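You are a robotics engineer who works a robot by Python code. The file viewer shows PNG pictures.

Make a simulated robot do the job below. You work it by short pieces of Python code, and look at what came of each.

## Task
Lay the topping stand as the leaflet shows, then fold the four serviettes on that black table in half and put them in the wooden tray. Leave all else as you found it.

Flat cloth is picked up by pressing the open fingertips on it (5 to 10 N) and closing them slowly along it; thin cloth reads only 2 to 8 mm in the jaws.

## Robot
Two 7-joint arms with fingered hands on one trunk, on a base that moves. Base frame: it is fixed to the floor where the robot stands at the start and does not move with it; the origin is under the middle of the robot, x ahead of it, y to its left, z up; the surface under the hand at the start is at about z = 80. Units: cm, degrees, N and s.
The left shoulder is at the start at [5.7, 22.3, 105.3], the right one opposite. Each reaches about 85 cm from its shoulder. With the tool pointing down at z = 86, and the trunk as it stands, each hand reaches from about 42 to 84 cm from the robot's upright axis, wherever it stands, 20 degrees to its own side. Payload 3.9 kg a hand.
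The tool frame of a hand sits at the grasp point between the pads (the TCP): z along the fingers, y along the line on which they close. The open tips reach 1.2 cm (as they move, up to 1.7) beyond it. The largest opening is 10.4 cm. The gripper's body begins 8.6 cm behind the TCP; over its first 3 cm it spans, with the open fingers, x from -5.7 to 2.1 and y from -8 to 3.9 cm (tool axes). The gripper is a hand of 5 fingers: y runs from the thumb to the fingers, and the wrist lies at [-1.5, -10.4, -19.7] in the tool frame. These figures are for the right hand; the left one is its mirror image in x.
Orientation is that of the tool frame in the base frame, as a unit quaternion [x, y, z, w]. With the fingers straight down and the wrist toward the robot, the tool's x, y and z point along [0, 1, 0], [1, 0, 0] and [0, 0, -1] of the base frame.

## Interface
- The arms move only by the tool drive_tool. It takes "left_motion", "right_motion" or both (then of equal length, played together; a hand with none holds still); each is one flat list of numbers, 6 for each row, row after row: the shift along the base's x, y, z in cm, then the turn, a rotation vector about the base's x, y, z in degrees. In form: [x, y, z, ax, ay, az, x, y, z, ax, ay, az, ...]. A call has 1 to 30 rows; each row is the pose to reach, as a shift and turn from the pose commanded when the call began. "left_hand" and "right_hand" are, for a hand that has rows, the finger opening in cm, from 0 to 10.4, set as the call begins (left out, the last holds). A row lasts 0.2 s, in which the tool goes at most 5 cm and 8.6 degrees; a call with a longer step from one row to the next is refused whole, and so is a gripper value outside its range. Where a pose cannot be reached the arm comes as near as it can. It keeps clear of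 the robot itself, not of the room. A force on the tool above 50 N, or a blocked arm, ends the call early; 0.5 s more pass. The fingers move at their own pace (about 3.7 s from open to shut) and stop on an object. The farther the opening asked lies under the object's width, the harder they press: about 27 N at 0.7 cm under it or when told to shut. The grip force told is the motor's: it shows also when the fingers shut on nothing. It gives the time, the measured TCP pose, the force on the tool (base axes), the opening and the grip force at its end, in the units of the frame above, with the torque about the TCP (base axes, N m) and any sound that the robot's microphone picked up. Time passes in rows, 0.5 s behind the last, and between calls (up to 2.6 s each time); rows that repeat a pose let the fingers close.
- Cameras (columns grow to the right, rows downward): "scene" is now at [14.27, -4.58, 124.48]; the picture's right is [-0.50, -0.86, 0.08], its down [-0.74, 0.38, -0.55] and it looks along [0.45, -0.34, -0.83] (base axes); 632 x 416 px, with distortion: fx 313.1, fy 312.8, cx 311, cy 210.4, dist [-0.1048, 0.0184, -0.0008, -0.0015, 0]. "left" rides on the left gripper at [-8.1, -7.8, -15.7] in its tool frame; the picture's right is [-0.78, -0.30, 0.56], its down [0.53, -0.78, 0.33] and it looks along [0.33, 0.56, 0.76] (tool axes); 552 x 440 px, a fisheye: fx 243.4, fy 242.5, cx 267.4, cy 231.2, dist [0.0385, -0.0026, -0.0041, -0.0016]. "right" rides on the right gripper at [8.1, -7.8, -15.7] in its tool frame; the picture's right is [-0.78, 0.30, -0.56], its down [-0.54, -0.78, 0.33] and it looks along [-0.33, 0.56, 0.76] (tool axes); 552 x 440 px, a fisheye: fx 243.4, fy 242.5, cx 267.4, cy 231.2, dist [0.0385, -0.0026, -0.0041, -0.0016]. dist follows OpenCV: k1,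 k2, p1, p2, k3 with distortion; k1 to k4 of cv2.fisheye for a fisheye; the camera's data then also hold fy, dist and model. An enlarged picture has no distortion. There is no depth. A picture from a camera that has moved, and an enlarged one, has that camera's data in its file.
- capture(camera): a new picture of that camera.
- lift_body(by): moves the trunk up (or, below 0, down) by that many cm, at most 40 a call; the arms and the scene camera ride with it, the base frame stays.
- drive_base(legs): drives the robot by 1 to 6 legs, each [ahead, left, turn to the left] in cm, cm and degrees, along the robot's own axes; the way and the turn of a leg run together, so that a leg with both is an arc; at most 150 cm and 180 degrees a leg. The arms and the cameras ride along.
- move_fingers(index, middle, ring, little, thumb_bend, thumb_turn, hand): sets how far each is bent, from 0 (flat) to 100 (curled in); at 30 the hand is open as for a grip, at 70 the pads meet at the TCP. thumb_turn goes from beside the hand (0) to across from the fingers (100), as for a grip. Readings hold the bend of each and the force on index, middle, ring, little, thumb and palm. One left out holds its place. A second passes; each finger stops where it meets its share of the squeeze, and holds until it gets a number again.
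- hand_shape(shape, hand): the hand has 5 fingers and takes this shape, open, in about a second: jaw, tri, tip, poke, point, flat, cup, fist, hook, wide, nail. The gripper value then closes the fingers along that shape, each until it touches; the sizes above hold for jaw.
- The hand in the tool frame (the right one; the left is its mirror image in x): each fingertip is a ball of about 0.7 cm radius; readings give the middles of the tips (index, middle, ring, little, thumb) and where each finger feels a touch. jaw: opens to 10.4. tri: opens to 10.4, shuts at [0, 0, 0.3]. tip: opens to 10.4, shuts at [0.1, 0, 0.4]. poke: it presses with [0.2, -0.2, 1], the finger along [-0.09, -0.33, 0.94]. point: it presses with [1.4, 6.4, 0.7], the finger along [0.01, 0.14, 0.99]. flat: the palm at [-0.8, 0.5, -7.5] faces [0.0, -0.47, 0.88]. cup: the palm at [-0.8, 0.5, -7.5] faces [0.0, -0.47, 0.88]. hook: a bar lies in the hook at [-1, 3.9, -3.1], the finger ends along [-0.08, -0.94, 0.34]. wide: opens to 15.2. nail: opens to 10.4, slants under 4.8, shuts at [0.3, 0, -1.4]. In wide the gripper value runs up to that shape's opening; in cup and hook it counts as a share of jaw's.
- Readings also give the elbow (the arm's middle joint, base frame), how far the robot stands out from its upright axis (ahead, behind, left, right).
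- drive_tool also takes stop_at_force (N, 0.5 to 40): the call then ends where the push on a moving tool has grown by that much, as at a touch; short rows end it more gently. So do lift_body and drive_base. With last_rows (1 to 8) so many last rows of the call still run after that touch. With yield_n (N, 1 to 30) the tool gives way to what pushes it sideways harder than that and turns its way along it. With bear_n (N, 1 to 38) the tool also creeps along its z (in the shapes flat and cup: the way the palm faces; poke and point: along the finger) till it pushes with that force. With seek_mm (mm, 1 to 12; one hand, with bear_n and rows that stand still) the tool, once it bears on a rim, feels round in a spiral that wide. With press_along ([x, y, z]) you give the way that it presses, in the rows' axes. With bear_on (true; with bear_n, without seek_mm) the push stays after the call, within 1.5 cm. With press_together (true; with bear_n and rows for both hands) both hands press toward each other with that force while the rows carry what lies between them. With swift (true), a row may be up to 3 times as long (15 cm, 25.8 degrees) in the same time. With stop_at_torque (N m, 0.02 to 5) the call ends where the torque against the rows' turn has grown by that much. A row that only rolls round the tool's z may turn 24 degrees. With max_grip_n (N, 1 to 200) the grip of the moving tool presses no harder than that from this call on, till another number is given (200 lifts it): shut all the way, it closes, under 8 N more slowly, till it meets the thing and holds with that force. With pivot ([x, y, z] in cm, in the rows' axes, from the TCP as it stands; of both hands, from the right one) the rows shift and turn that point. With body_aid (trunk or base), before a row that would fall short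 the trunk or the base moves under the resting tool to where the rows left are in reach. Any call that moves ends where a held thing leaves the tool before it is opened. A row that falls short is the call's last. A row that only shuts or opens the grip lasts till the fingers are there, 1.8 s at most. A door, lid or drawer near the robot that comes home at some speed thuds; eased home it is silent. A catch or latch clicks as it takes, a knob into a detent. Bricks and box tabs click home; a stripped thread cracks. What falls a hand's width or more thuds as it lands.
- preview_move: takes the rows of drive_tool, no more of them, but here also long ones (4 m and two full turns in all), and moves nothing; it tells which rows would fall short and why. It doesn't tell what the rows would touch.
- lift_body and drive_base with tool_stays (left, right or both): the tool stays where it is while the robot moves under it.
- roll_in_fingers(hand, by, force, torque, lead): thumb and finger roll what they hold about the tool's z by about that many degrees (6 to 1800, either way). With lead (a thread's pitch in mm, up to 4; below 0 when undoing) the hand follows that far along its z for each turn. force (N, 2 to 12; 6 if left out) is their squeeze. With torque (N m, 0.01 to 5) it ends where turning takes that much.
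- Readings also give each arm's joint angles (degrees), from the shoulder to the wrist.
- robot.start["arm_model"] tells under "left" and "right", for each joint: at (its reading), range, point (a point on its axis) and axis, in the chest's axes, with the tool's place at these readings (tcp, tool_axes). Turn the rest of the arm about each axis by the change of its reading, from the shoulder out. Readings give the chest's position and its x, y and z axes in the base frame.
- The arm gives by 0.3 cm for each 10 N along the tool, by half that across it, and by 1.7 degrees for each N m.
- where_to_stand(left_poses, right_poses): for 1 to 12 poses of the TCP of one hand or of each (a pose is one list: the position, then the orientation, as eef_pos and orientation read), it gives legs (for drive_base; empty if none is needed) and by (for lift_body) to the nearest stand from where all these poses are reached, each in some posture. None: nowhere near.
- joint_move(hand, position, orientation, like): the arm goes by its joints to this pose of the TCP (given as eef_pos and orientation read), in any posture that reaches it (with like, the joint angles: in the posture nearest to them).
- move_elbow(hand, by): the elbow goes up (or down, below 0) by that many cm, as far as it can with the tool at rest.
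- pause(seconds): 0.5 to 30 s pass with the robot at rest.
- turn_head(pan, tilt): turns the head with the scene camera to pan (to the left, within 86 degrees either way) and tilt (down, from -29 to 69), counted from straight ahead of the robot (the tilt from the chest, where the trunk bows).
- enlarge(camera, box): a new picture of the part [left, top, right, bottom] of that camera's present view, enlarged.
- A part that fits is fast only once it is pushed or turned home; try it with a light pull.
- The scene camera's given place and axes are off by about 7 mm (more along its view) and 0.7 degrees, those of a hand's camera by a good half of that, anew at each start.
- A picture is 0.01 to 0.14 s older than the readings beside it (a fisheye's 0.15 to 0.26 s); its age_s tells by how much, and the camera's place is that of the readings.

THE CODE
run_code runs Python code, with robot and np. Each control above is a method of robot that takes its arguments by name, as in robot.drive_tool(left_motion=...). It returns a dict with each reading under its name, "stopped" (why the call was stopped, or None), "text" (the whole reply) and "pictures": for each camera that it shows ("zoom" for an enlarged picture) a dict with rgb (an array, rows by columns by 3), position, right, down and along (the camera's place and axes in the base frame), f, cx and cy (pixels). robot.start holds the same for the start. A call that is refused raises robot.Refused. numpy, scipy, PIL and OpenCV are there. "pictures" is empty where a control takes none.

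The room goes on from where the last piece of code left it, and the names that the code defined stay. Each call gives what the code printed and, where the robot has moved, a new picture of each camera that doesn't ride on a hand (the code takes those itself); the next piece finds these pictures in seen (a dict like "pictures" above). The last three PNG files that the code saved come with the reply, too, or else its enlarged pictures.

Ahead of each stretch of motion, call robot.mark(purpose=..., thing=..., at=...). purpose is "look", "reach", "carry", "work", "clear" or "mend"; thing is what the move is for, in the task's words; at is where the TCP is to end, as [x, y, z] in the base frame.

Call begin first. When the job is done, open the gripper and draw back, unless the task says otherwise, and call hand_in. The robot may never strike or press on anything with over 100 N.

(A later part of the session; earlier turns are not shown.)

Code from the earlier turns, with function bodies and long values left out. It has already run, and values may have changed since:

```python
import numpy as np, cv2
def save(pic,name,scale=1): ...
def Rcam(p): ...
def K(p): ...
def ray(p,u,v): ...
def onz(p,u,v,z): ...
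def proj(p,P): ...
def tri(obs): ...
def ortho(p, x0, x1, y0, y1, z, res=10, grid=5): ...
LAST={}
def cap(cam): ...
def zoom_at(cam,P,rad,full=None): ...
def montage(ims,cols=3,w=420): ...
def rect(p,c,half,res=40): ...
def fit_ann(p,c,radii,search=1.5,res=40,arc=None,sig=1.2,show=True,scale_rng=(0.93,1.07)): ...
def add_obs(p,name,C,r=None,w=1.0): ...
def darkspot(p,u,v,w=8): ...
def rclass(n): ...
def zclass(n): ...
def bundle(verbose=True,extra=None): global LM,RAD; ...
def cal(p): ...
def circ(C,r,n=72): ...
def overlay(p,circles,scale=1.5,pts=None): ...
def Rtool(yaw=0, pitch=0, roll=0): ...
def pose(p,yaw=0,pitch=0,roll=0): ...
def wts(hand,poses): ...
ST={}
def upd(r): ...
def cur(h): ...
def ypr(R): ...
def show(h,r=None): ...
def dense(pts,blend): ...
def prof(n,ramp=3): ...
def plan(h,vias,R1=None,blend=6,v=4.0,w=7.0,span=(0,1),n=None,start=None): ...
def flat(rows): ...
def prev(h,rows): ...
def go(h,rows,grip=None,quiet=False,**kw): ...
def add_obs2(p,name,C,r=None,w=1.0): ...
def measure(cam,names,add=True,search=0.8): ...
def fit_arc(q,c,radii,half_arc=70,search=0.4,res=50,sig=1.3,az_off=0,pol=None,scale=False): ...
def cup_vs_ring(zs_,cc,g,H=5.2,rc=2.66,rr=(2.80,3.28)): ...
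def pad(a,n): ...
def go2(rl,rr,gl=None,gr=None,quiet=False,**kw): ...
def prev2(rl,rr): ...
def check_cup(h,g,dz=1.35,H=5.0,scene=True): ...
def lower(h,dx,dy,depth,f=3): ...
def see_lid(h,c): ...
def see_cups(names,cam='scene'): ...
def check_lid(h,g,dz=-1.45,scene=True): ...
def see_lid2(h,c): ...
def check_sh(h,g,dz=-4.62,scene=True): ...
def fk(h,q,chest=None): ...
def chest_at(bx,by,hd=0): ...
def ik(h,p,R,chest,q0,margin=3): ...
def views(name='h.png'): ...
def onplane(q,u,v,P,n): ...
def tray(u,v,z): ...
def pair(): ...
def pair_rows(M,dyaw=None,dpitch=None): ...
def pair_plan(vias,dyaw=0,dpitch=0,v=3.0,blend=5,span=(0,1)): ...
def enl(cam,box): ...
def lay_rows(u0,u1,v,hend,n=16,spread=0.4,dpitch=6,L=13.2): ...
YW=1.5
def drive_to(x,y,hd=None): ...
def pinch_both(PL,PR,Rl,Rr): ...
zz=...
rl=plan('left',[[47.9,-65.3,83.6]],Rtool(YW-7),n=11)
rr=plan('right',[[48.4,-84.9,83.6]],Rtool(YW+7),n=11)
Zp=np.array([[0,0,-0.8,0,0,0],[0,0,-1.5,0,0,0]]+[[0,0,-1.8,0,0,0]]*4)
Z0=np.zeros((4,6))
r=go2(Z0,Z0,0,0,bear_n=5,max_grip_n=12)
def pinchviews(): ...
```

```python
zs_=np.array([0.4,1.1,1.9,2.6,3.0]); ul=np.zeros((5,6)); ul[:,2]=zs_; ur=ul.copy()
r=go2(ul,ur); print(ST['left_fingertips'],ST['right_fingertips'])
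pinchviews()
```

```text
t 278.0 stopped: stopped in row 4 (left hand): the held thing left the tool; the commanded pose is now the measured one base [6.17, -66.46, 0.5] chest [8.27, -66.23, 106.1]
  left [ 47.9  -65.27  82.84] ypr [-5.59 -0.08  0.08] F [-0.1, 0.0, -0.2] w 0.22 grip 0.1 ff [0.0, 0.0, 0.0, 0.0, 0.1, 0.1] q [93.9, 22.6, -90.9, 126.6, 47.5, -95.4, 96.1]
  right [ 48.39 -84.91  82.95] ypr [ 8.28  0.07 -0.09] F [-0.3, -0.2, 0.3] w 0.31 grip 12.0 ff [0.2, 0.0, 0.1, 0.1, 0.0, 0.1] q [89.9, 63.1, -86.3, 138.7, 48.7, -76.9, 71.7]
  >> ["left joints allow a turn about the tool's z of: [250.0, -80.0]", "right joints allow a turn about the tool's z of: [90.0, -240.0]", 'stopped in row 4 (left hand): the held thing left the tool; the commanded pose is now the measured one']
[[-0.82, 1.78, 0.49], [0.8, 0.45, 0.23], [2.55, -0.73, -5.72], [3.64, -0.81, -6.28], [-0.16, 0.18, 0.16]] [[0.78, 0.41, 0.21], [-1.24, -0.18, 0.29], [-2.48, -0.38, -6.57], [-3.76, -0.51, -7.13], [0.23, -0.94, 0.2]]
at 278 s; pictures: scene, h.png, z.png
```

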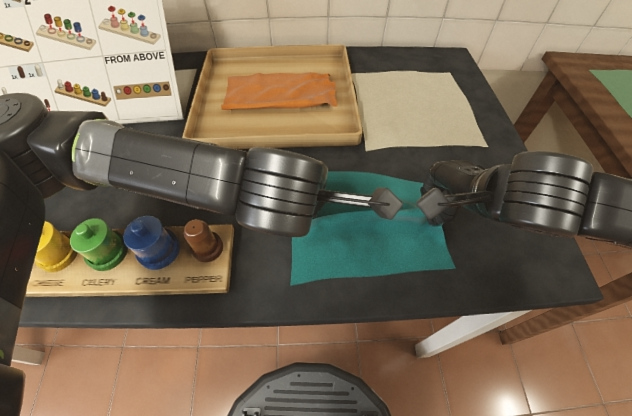

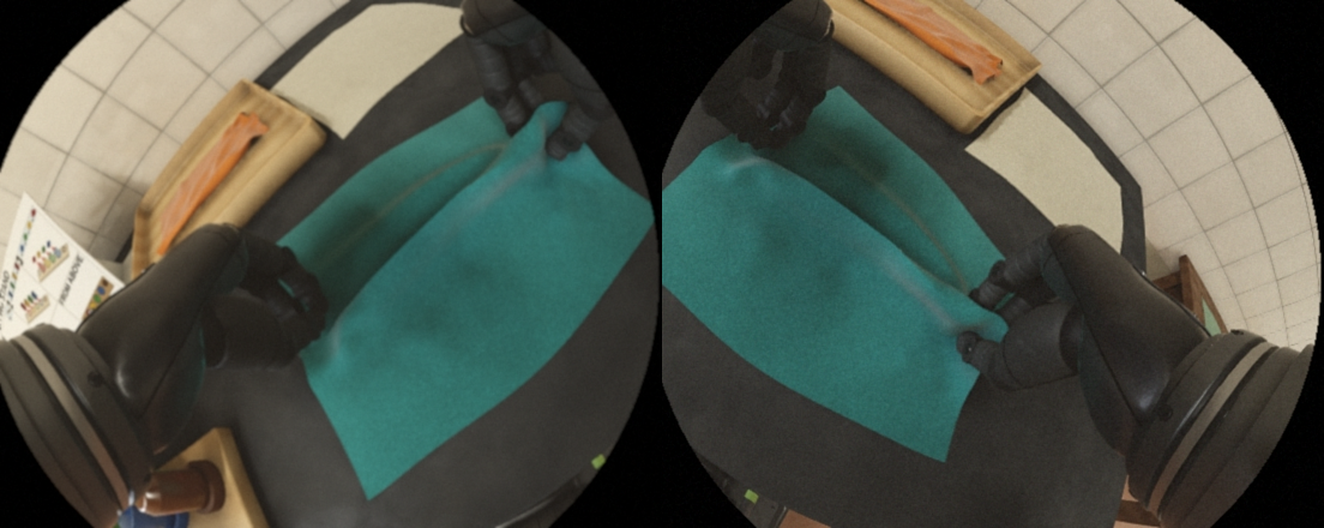

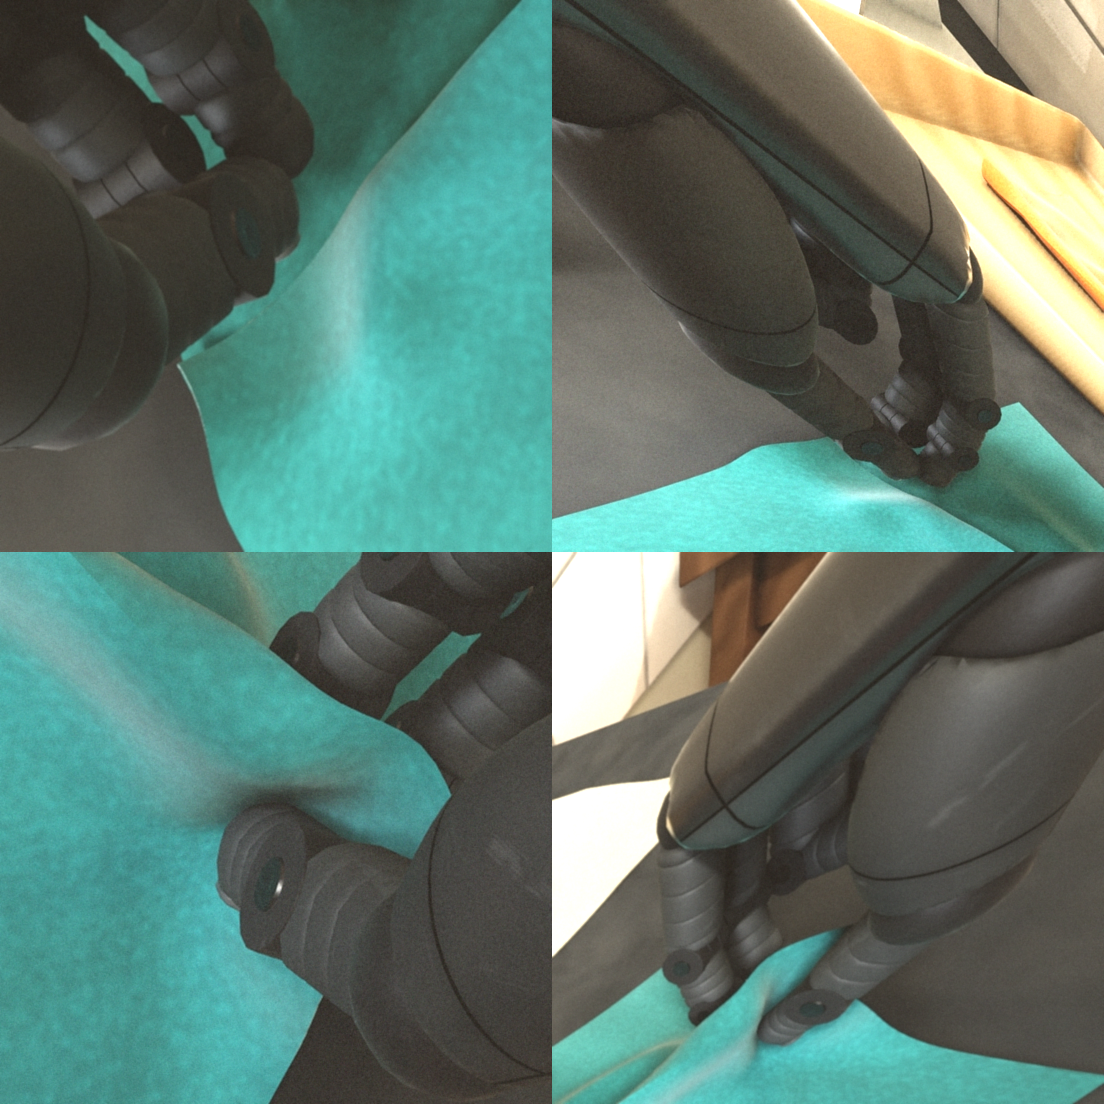

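```python
r=go('left',np.array([[0,0,0.3,0,0,0],[0,0,0.6,0,0,0]]+[[0,0,0.7,0,0,0]]*5),4.0)
views(); cap('scene')
za=zoom_at('left',[48,-66,80.6],14,cal(LAST['left'])); zb=zoom_at('right',[48,-66,80.6],13,cal(LAST['right']))
save(np.clip(np.hstack([ortho(cal(LAST[h]),32,64,-80,-58,80.5,res=26,grid=2) for h in('left','right')])*1.5,0,255).astype(np.uint8),'z2.png')
zz=[zoom_at('left',[48,-64.5,81],4,cal(LAST['left'])),zoom_at('right',[48,-64.5,81],4,cal(LAST['right']))]
save(np.clip(montage(zz,2,552)*1.5,0,255).astype(np.uint8),'z.png')
```

```text
t 279.6 stopped: None base [6.17, -66.46, 0.6] chest [8.29, -66.24, 106.1]
  left [ 47.94 -65.24  83.49] ypr [-5.59 -0.08  0.08] F [0.3, -0.1, -0.1] w 4.16 grip 0.1 ff [0.1, 0.0, 0.0, 0.1, 0.0, 0.0] q [94.4, 22.7, -90.0, 126.7, 48.5, -95.8, 95.7]
  >> ["left joints allow a turn about the tool's z of: [250.0, -80.0]"]
at 280 s; pictures: scene, h.png, z2.png, z.png
```

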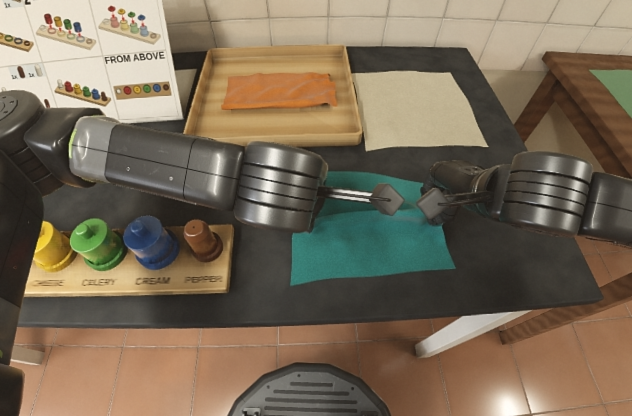

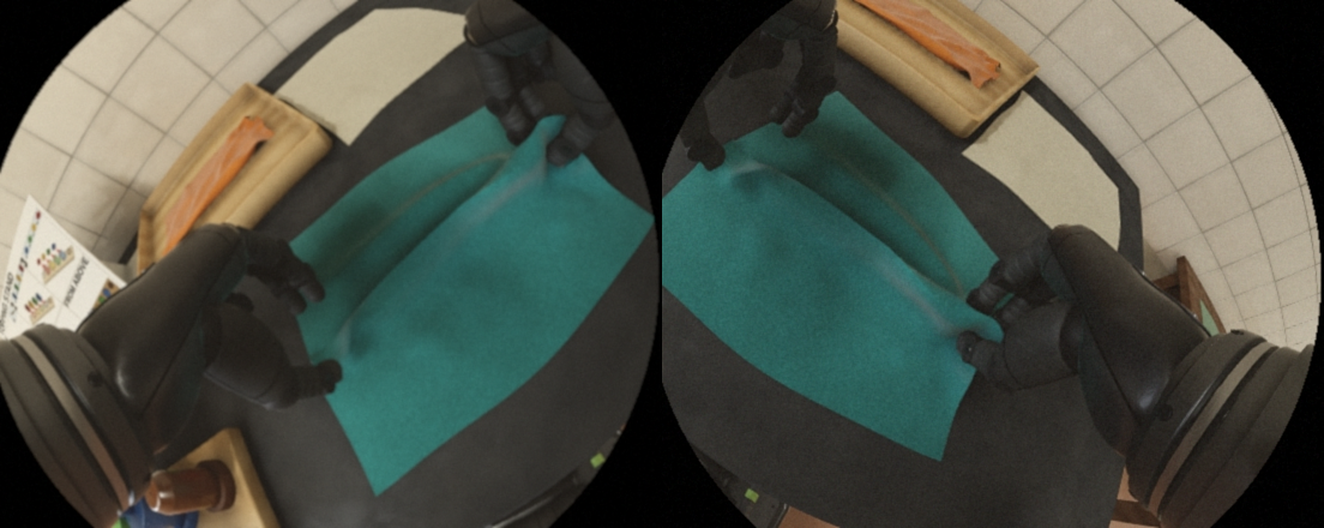

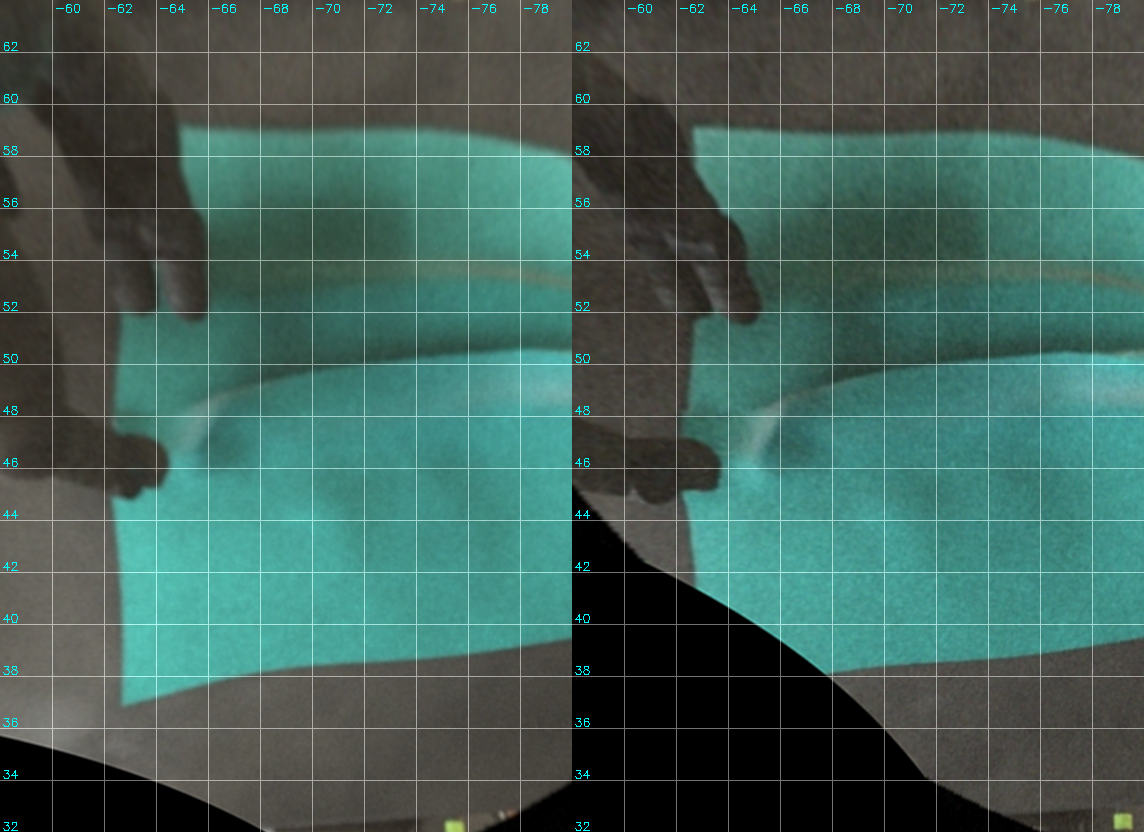

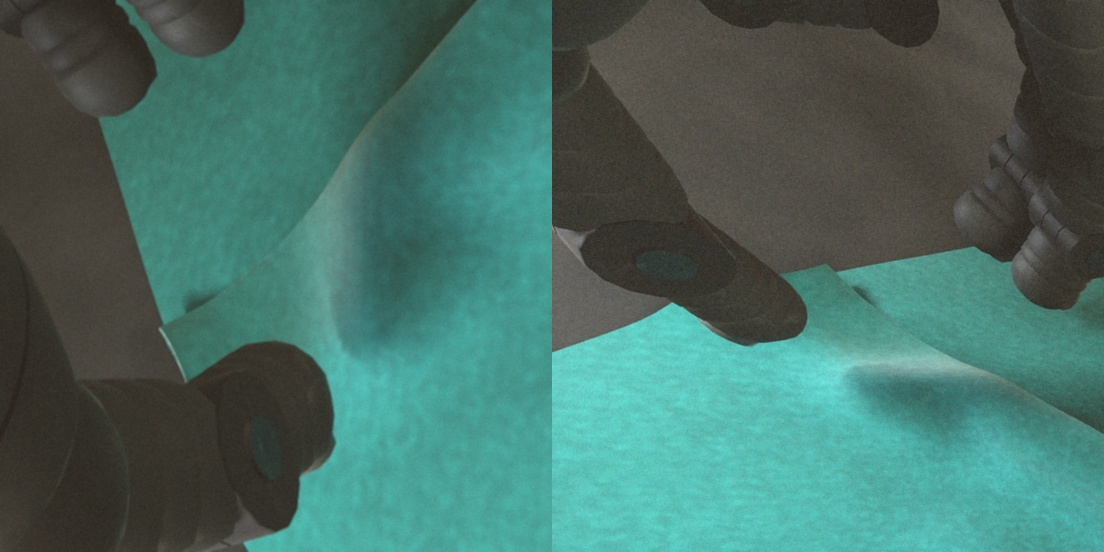

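```python
robot.mark(purpose='mend',thing='teal serviette',at=[47.3,-65.2,81.2])
p,_=cur('left'); dx=47.3-p[0]
r=go('left',np.array([[dx*0.7,0,-0.6,0,0,0],[dx,0,-1.3,0,0,0]]+[[dx,0,-1.7,0,0,0]]*4),4.6,bear_n=5)
r=go('left',np.zeros((4,6)),10.0,bear_n=5,max_grip_n=20); print(ST['left_fingertips'])
views()
save(np.clip(np.hstack([ortho(cal(LAST[h]),32,64,-80,-58,80.4,res=26,grid=2) for h in('left','right')])*1.5,0,255).astype(np.uint8),'z2.png')
```

```text
t 281.3 stopped: None base [6.17, -66.46, 0.6] chest [8.21, -66.22, 106.11]
  left [ 47.29 -65.23  81.29] ypr [-5.51  0.16  0.01] F [-0.1, 0.6, 8.6] w 4.45 grip 0.1 ff [0.0, 0.0, 0.1, 0.0, 0.2, 0.0] q [91.7, 22.6, -92.5, 127.4, 44.3, -95.4, 97.4]
  >> ["left joints allow a turn about the tool's z of: [250.0, -80.0]"]
t 283.3 stopped: None base [6.17, -66.46, 0.6] chest [8.27, -66.24, 106.1]
  left [ 47.51 -65.26  81.1 ] ypr [-5.51  0.73 -0.05] F [2.9, -0.1, 6.2] w 9.59 grip 0.1 ff [0.0, 0.1, 0.0, 0.0, 0.1, 0.0] q [91.5, 22.6, -92.8, 127.4, 43.3, -95.4, 97.4]
  >> ["left joints allow a turn about the tool's z of: [250.0, -80.0]"]
[[-0.84, 5.65, 0.4], [0.89, 6.01, 0.27], [2.58, -0.7, -5.59], [3.63, -0.84, -6.2], [-0.04, -5.85, 0.17]]
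at 283 s; pictures: scene, h.png, z2.png
```

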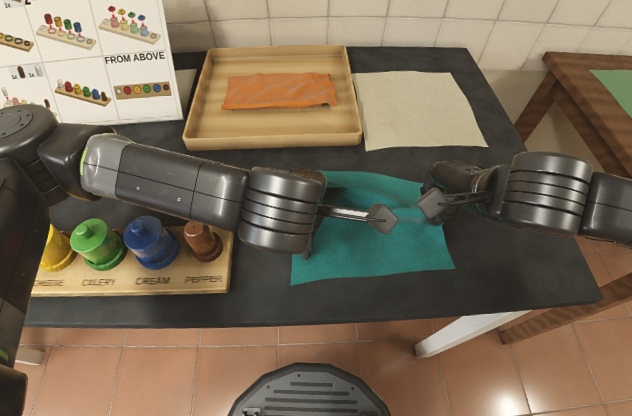

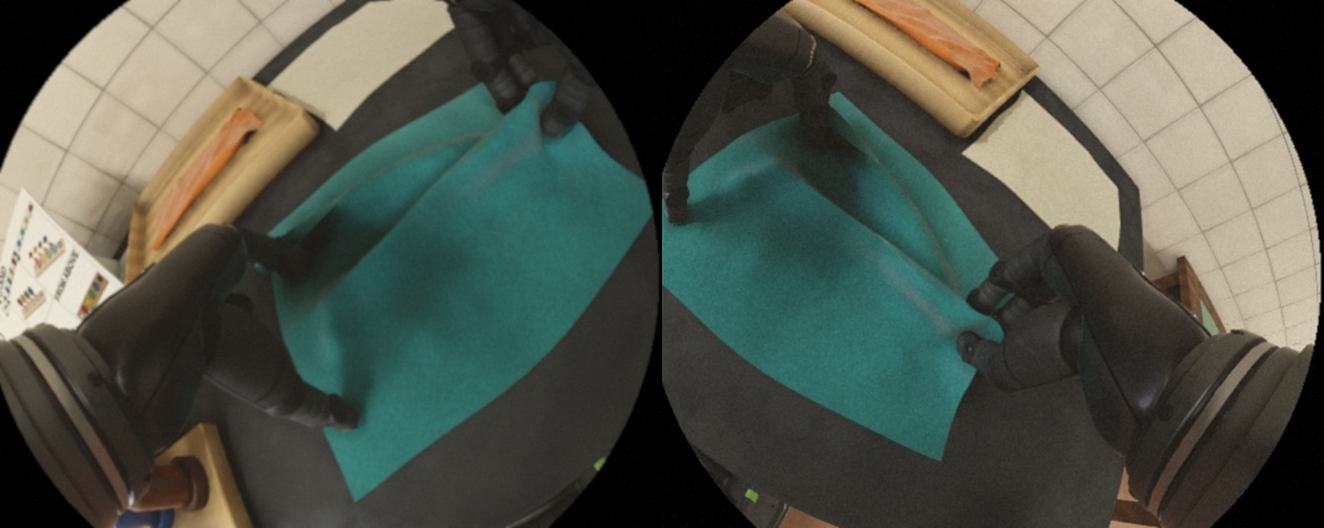

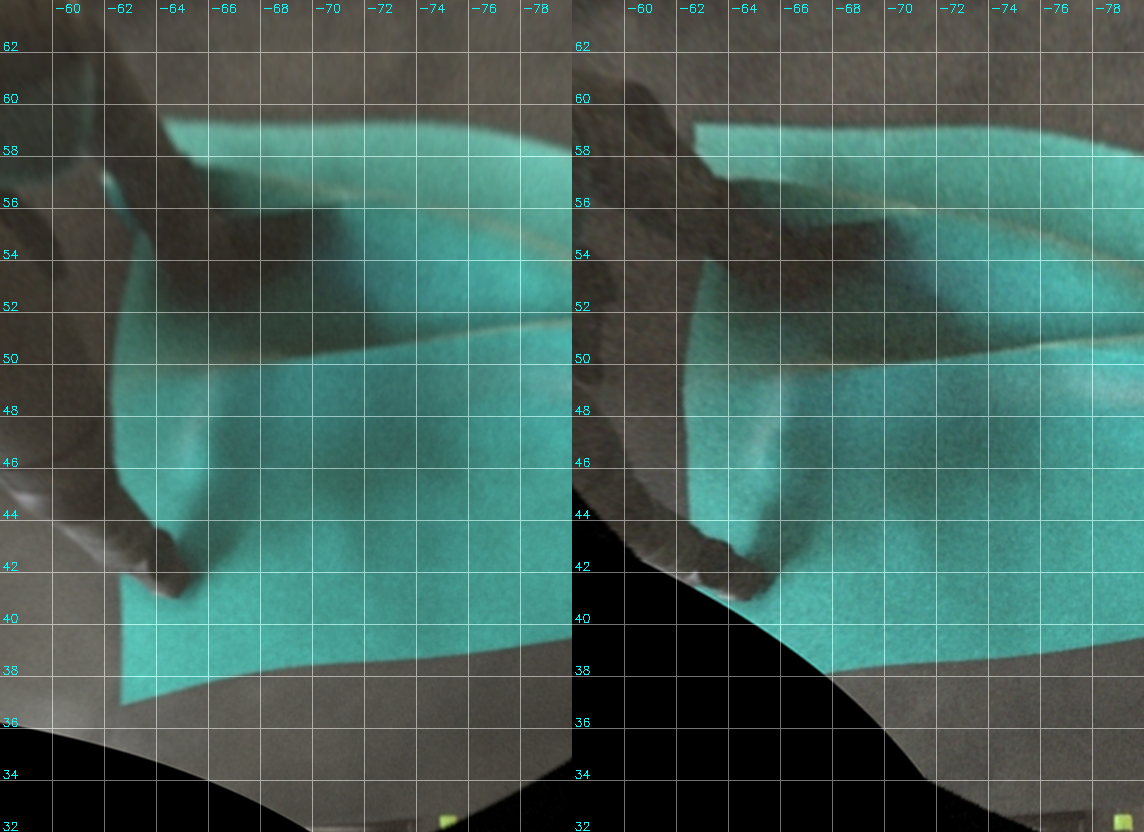

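```python
p,_=cur('left'); dx=50.0-p[0]
r=go('left',np.array([[0,0,0.8,0,0,0],[0,0,1.6,0,0,0]]),quiet=True)
p,_=cur('left')
r=go('left',np.array([[dx*t,0,z_,0,0,0] for t,z_ in[(0.15,0.1),(0.35,0.1),(0.55,0),(0.75,0),(0.9,-0.1),(1,-0.3)]]),6.6)
p,_=cur('left'); dz=81.8-p[2]
r=go('left',np.array([[0,0,dz*0.7,0,0,0]]+[[0,0,dz,0,0,0]]*4),bear_n=6); print(ST['left_fingertips'])
r=go('left',np.zeros((4,6)),0,bear_n=6,max_grip_n=20); print(ST['left_fingertips'])
pinchviews()
save(np.clip(np.hstack([ortho(cal(LAST[h]),32,64,-92,-58,80.4,res=20,grid=2) for h in('left','right')])*1.5,0,255).astype(np.uint8),'z2.png')
```

```text
t 285.9 stopped: None base [6.17, -66.46, 0.6] chest [8.3, -66.23, 106.1]
  left [ 49.76 -65.2   82.12] ypr [-5.59 -0.25  0.07] F [0.2, 0.0, 0.1] w 6.64 grip 0.0 ff [0.0, 0.0, 0.1, 0.0, 0.0, 0.1] q [92.4, 23.3, -90.5, 123.3, 46.1, -93.2, 92.8]
  >> ["left joints allow a turn about the tool's z of: [240.0, -90.0]"]
t 287.5 stopped: None base [6.17, -66.46, 0.6] chest [8.22, -66.22, 106.1]
  left [ 49.79 -65.28  81.24] ypr [-5.59  0.32  0.02] F [-0.5, 1.0, 7.2] w 6.61 grip 0.1 ff [0.0, 0.0, 0.0, 0.1, 0.0, 0.0] q [91.3, 23.2, -91.4, 123.1, 44.1, -92.6, 93.1]
  >> ["left joints allow a turn about the tool's z of: [240.0, -80.0]"]
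[[-0.76, 3.95, 0.39], [0.9, 3.99, 0.29], [2.58, -0.7, -5.59], [3.63, -0.84, -6.2], [-0.02, -4.1, 0.33]]
t 293.6 stopped: None base [6.17, -66.46, 0.6] chest [8.22, -66.22, 106.1]
  left [ 49.75 -65.27  81.24] ypr [-5.59  0.08 -0.08] F [-0.3, 0.8, 7.0] w 0.0 grip 19.8 ff [0.0, 0.0, 0.0, 0.0, 0.0, 0.1] q [91.1, 23.3, -91.2, 123.2, 44.2, -92.7, 93.0]
  >> ["left joints allow a turn about the tool's z of: [240.0, -80.0]"]
[[-0.79, 1.47, 0.37], [0.93, -0.75, 0.04], [2.49, -0.5, -6.55], [3.62, -0.74, -6.99], [-0.22, 0.51, 0.13]]
at 294 s; pictures: scene, h.png, z.png, z2.png
```

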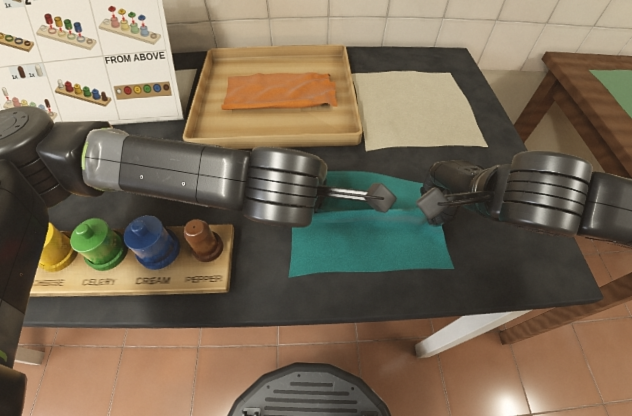

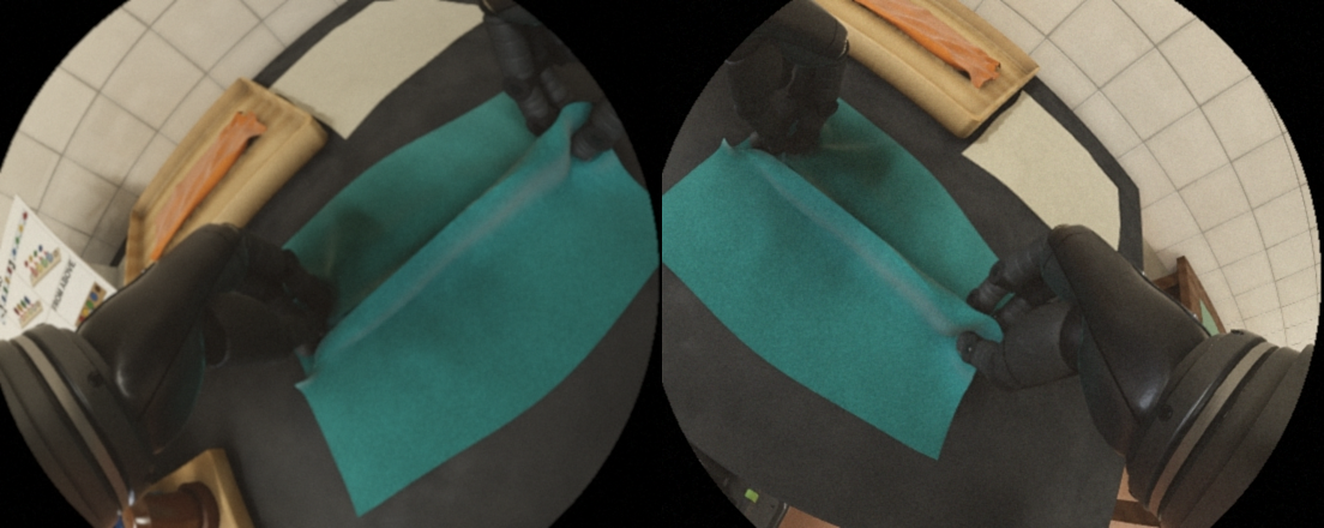

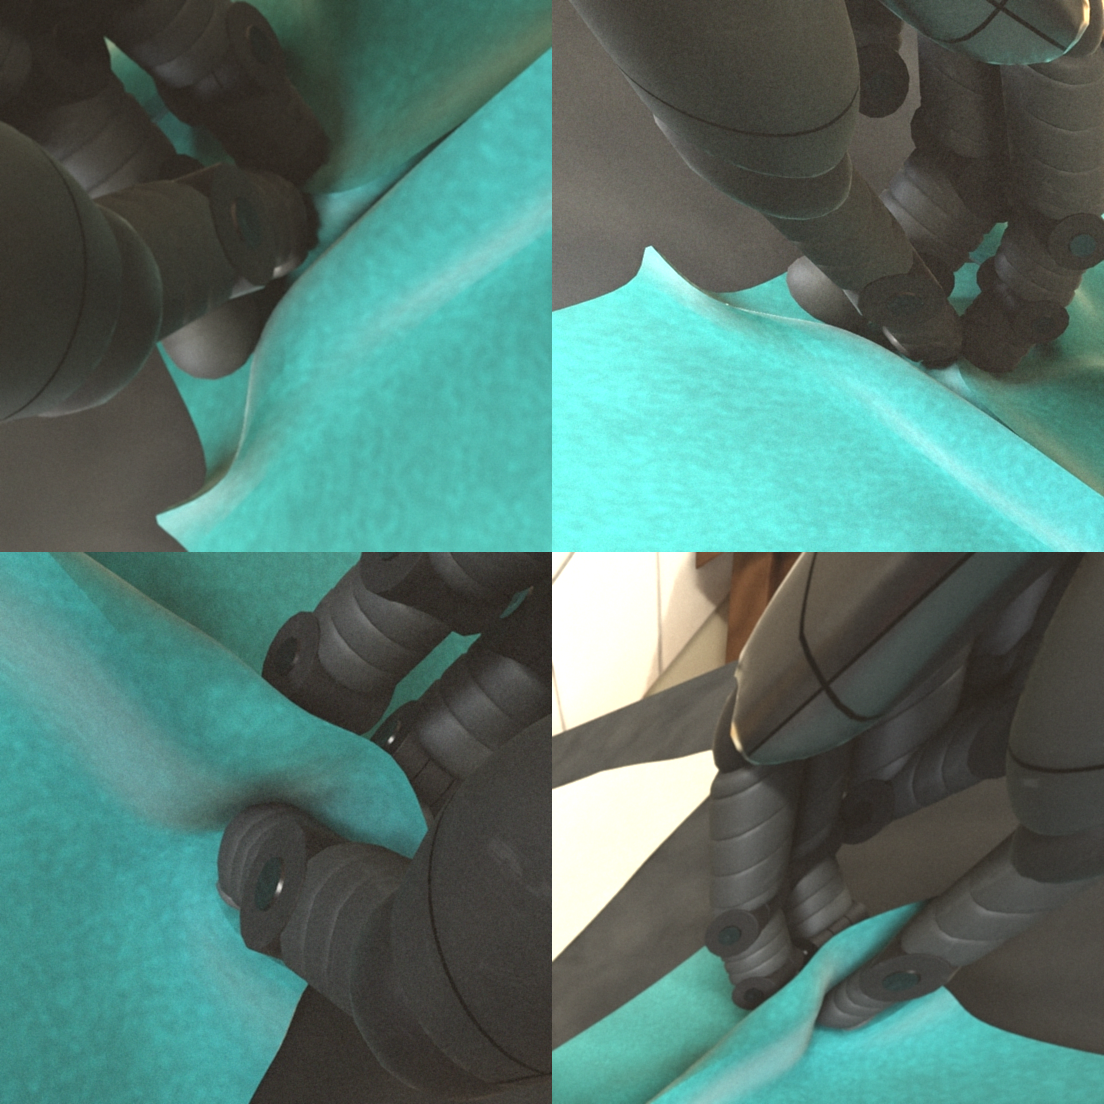

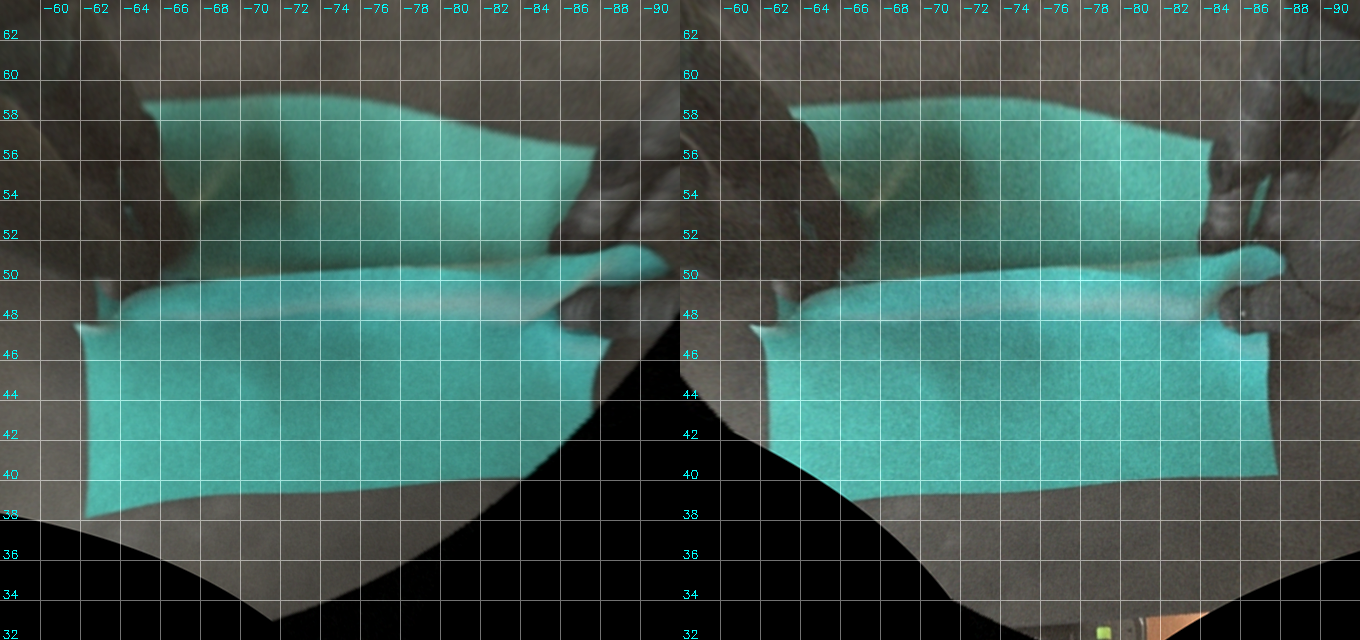

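```python
s=cap('scene'); save(s,'s.png',2)
views(); pinchviews()
print(ST.keys())
```

```text
dict_keys(['stopped', 'clock', 'left_eef_pos', 'left_orientation', 'left_contact_force', 'left_wrist_torque', 'left_width', 'left_grasp_force', 'left_shape', 'left_bend', 'left_finger forces', 'left_fingertips', 'left_joint angles', 'left_elbow', 'right_eef_pos', 'right_orientation', 'right_contact_force', 'right_wrist_torque', 'right_width', 'right_grasp_force', 'right_shape', 'right_bend', 'right_finger forces', 'right_fingertips', 'right_joint angles', 'right_elbow', 'trunk travel left (down, up)', 'robot x, y, heading', 'stands out', 'chest position', 'chest axes', 'head pan, tilt', 'arm_model', "right joints allow a turn about the tool's z of", 'left_mean force', 'right_mean force', 'right_touch', 'stopped in row 6 (right hand)', "left joints allow a turn about the tool's z of", 'left_touch', 'stopped in row 5 (left hand)', 'stopped in row 6 (left hand)', 'stopped in row 5 (right hand)', 'stopped in row 1 (right hand)', 'stopped in row 4 (left hand)'])
at 294 s; pictures: s.png, h.png, z.png
```

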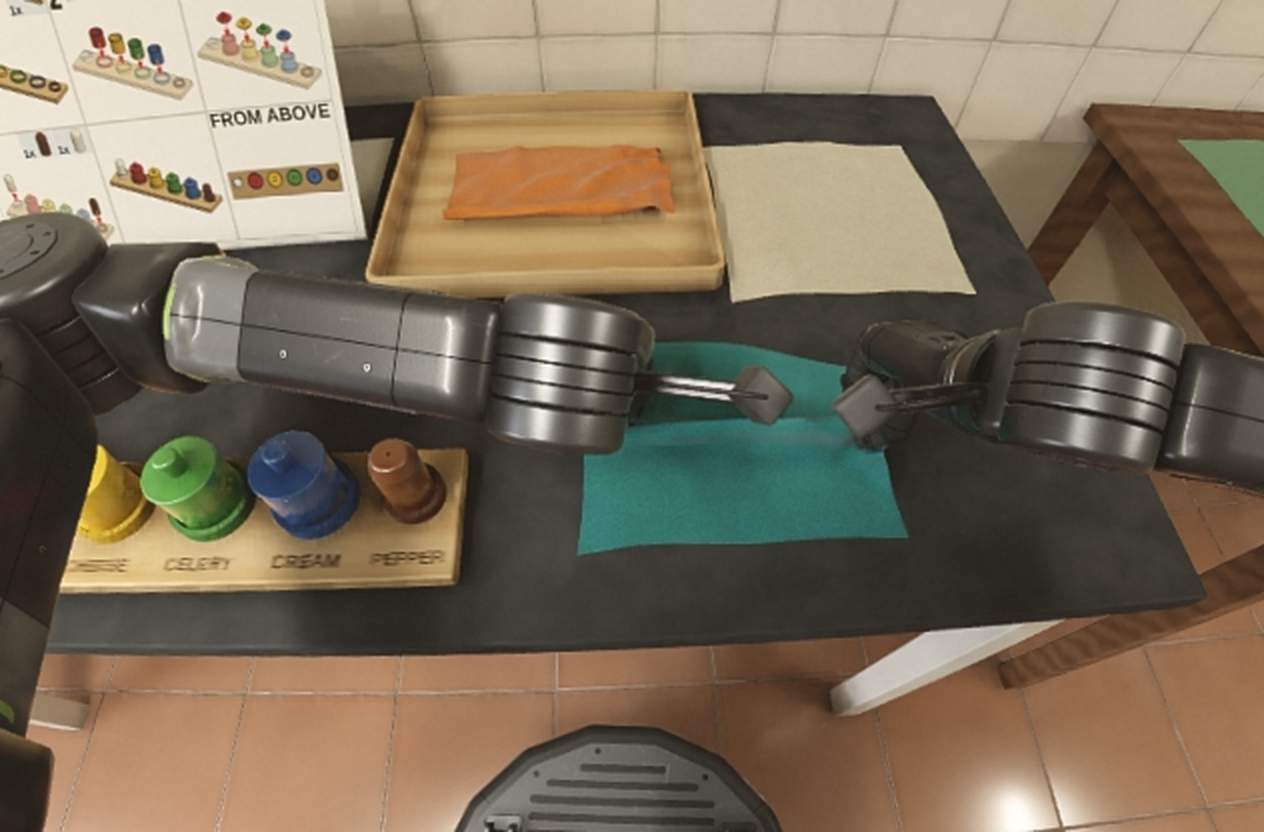

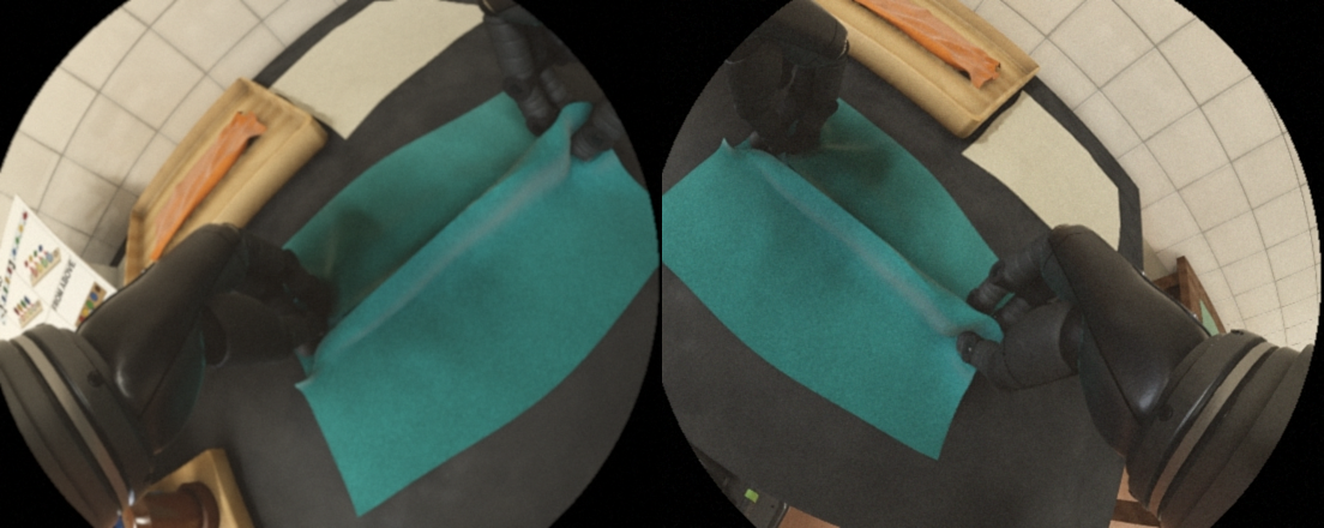

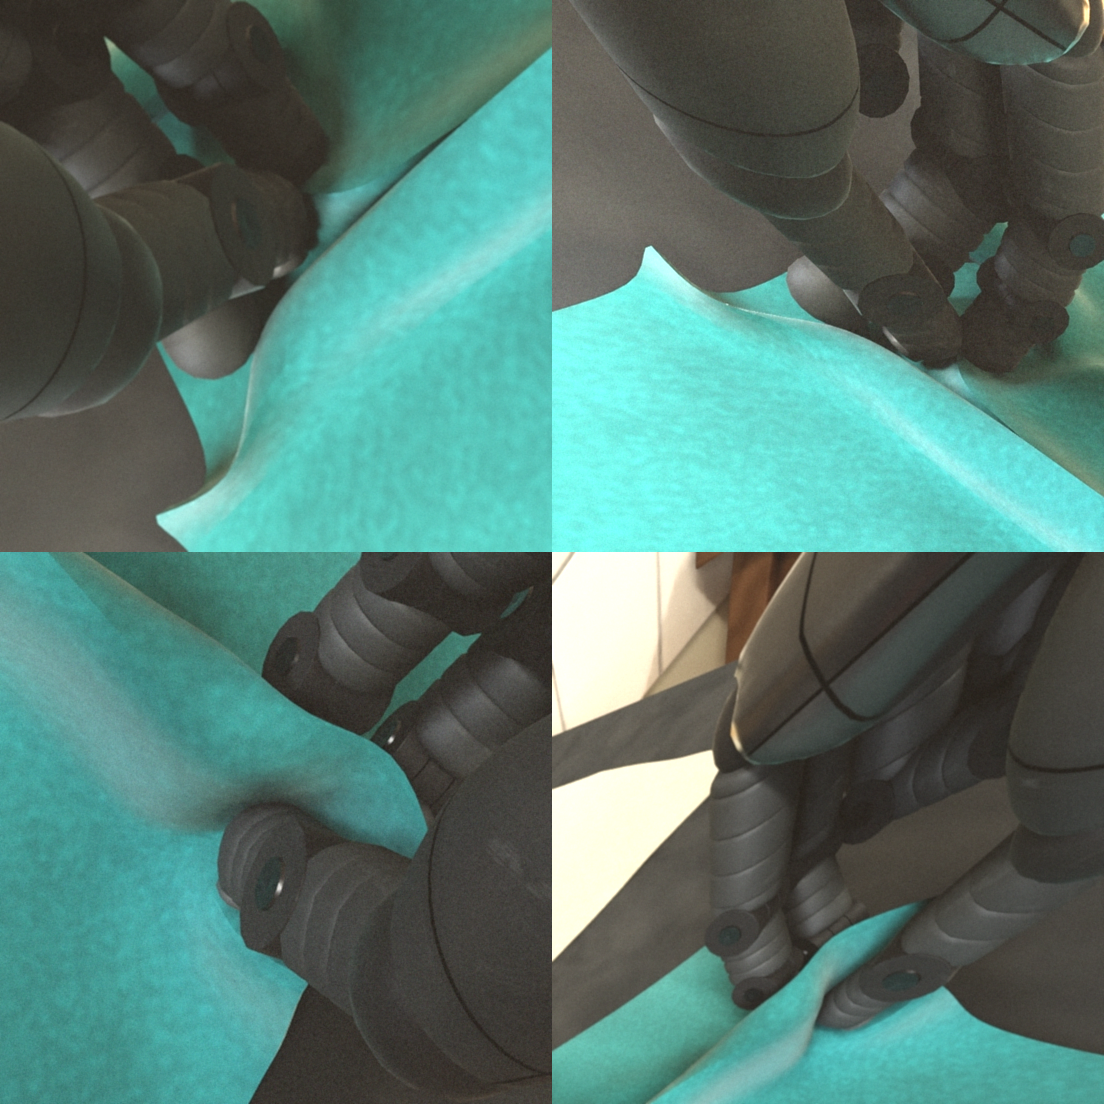

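```python
robot.mark(purpose='mend',thing='teal serviette',at=[48.0,-66.5,84.5])
p,R=cur('left')
rows=np.array([[0,0,0.8,0,0,0],[0,0,2.0,0,0,0],[-0.4,-0.3,3.0,0,0,0]])
r=go('left',rows)
rows=np.array([[-0.4,-0.3,0.3,0,0,0],[-0.9,-0.6,0.5,0,0,0],[-1.2,-0.9,0.5,0,0,0],[-1.3,-1.0,0.5,0,0,0],[-1.3,-1.0,0.5,0,0,0]])
r=go('left',rows,grip=4.5)
print(ST['left_fingertips'])
views()
P=[48,-66,81.5]
zz=[zoom_at('left',P,6,cal(LAST['left'])),zoom_at('right',P,6,cal(LAST['right']))]
save(np.clip(montage(zz,2,700)*1.5,0,255).astype(np.uint8),'z.png')
```

```text
t 294.6 stopped: stopped in row 3 (left hand): the held thing left the tool; the commanded pose is now the measured one base [6.17, -66.46, 0.6] chest [8.29, -66.25, 106.1]
  left [ 49.44 -65.46  83.82] ypr [-5.59 -0.08  0.08] F [0.2, -0.1, 0.0] w 0.0 grip 20.0 ff [0.0, 0.1, 0.0, 0.1, 0.0, 0.1] q [93.3, 22.7, -88.0, 123.9, 48.2, -95.3, 92.3]
  >> ["left joints allow a turn about the tool's z of: [240.0, -90.0]", 'stopped in row 3 (left hand): the held thing left the tool; the commanded pose is now the measured one']
t 295.9 stopped: None base [6.17, -66.46, 0.6] chest [8.29, -66.24, 106.1]
  left [ 48.15 -66.42  84.32] ypr [-5.59 -0.08  0.08] F [0.2, 0.1, -0.1] w 4.63 grip 0.0 ff [0.0, 0.0, 0.0, 0.1, 0.0, 0.0] q [93.5, 20.4, -87.5, 125.0, 49.0, -97.9, 94.6]
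  >> ["left joints allow a turn about the tool's z of: [250.0, -80.0]"]
[[-0.95, 3.04, 0.41], [0.87, 3.03, 0.29], [2.46, -0.72, -5.63], [3.65, -0.8, -6.2], [0.05, -3.14, 0.26]]
at 296 s; pictures: scene, h.png, z.png
```

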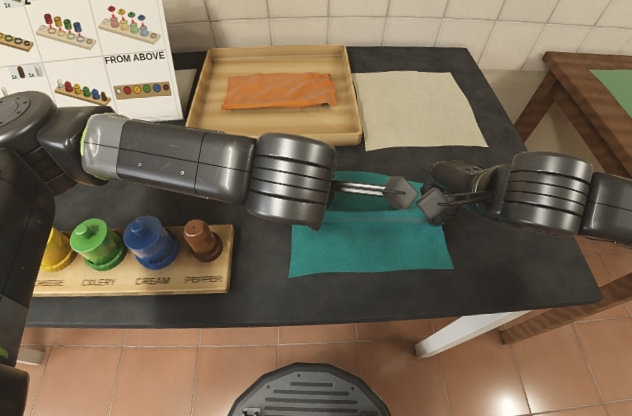

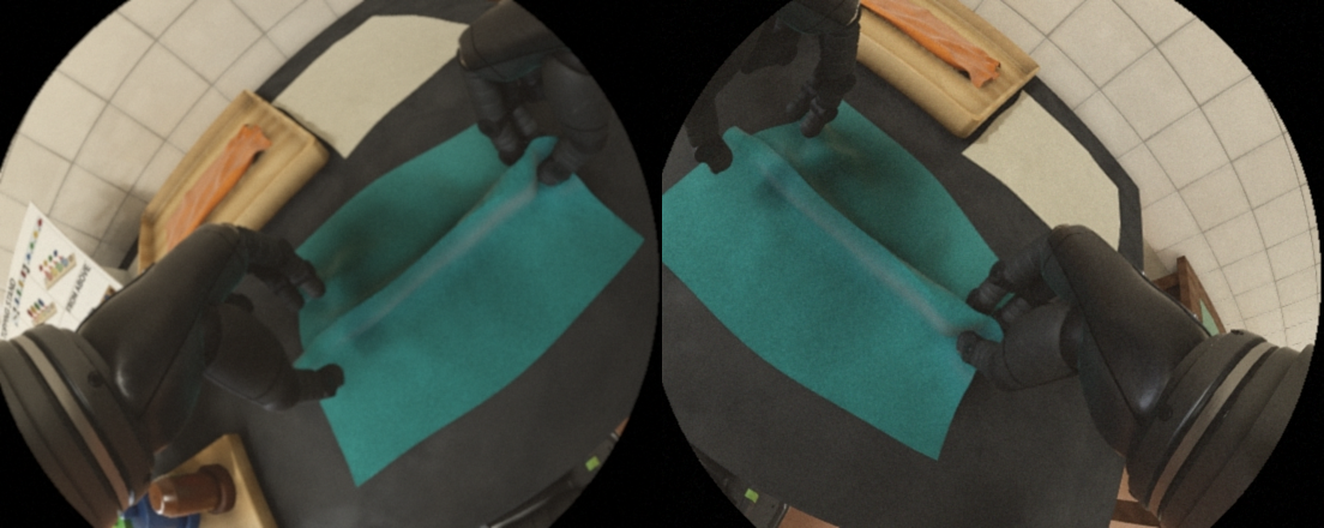

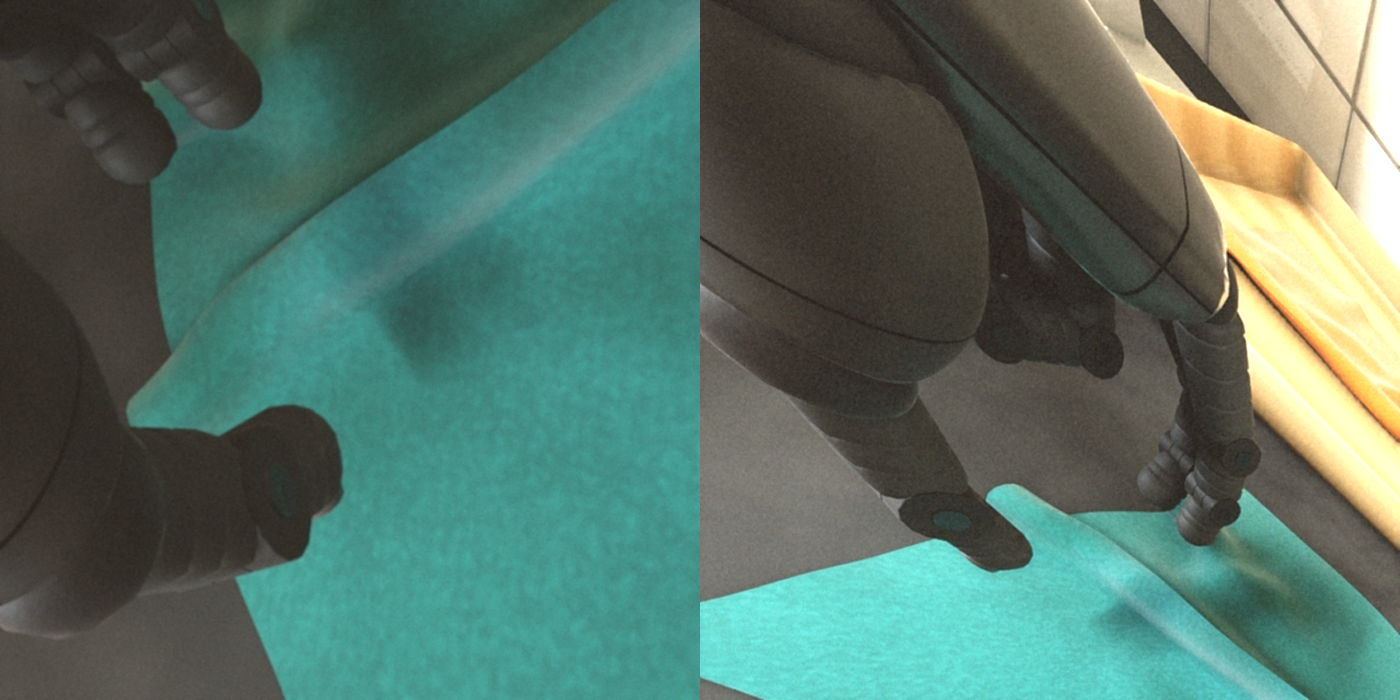

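```python
for z in zz: print(z['rgb'].shape, z.keys())
def px(z,u,v,S=700):
    H,W=z['rgb'].shape[:2]; k=max(H,W)/S
    return u*k,v*k
```

```text
(552, 552, 3) dict_keys(['position', 'right', 'down', 'along', 'f', 'cx', 'cy', 'age_s', 'rgb', 'cam'])
(552, 552, 3) dict_keys(['position', 'right', 'down', 'along', 'f', 'cx', 'cy', 'age_s', 'rgb', 'cam'])
at 296 s; pictures: none, as the robot has not moved
```

```python
k=552/700
def T(a,b): return tri([(zz[0],a[0]*k,a[1]*k),(zz[1],(b[0]-700)*k,b[1]*k)])
print('apex end',T((128,412),(1010,485)))
print('index tip',T((228,95),(1197,528)))
print('mid tip',T((140,148),(1160,485)))
print('thumb tip',T((305,445),(1010,550)))
p,R=cur('left')
for t in ST['left_fingertips']: print(np.round(p+R@np.array(t),2))
# ridge silhouette rays
for z_,pts,off in [(zz[0],[(170,355),(230,287),(300,222),(400,152),(500,80)],0),(zz[1],[(1070,513),(1120,550),(1180,600),(1240,650)],700)]:
    for u,v in pts: print([np.round(onz(z_,(u-off)*k,v*k,h),1)[:2] for h in (80.4,81.2,82,82.8)])
    print()
print(zz[0]['position'],zz[1]['position'])
q=cal(cap('scene'))
zs=zoom_at('scene',[48,-72,81],16,q); save(np.clip(zs['rgb']*1.3,0,255).astype(np.uint8),'z.png',2)
```

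```text
apex end (array([ 48.69, -61.24,  81.01]), [0.18, 0.18])
index tip (array([ 51.68, -66.95,  83.19]), [0.07, 0.07])
mid tip (array([ 51.68, -65.12,  83.68]), [0.03, 0.03])
thumb tip (array([ 45.49, -65.56,  83.27]), [0.07, 0.07])
[ 51.08 -67.66  83.9 ]
[ 51.25 -65.85  84.03]
[ 47.68 -63.91  89.95]
[ 47.72 -62.72  90.53]
[ 45.03 -66.06  84.06]
[array([ 49.7, -62.2]), array([ 49.2, -62.7]), array([ 48.8, -63.1]), array([ 48.4, -63.6])]
[array([ 50.1, -64. ]), array([ 49.6, -64.4]), array([ 49.2, -64.8]), array([ 48.8, -65.2])]
[array([ 50.3, -66. ]), array([ 49.9, -66.3]), array([ 49.4, -66.6]), array([ 49. , -66.9])]
[array([ 50.2, -68.5]), array([ 49.8, -68.7]), array([ 49.3, -68.9]), array([ 48.9, -69.1])]
[array([ 50.2, -70.8]), array([ 49.7, -70.9]), array([ 49.3, -71. ]), array([ 48.9, -71.2])]

[array([ 49.6, -62.5]), array([ 49.1, -63.2]), array([ 48.7, -63.8]), array([ 48.3, -64.5])]
[array([ 49.7, -64.7]), array([ 49.3, -65.3]), array([ 48.8, -65.9]), array([ 48.4, -66.4])]
[array([ 49.7, -67.8]), array([ 49.2, -68.3]), array([ 48.8, -68.7]), array([ 48.3, -69.2])]
[array([ 49.6, -71.3]), array([ 49.2, -71.6]), array([ 48.7, -71.9]), array([ 48.3, -72.1])]

[ 39.58 -73.81 100.01] [ 39.53 -77.93  98.56]
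at 296 s; pictures: z.png
```

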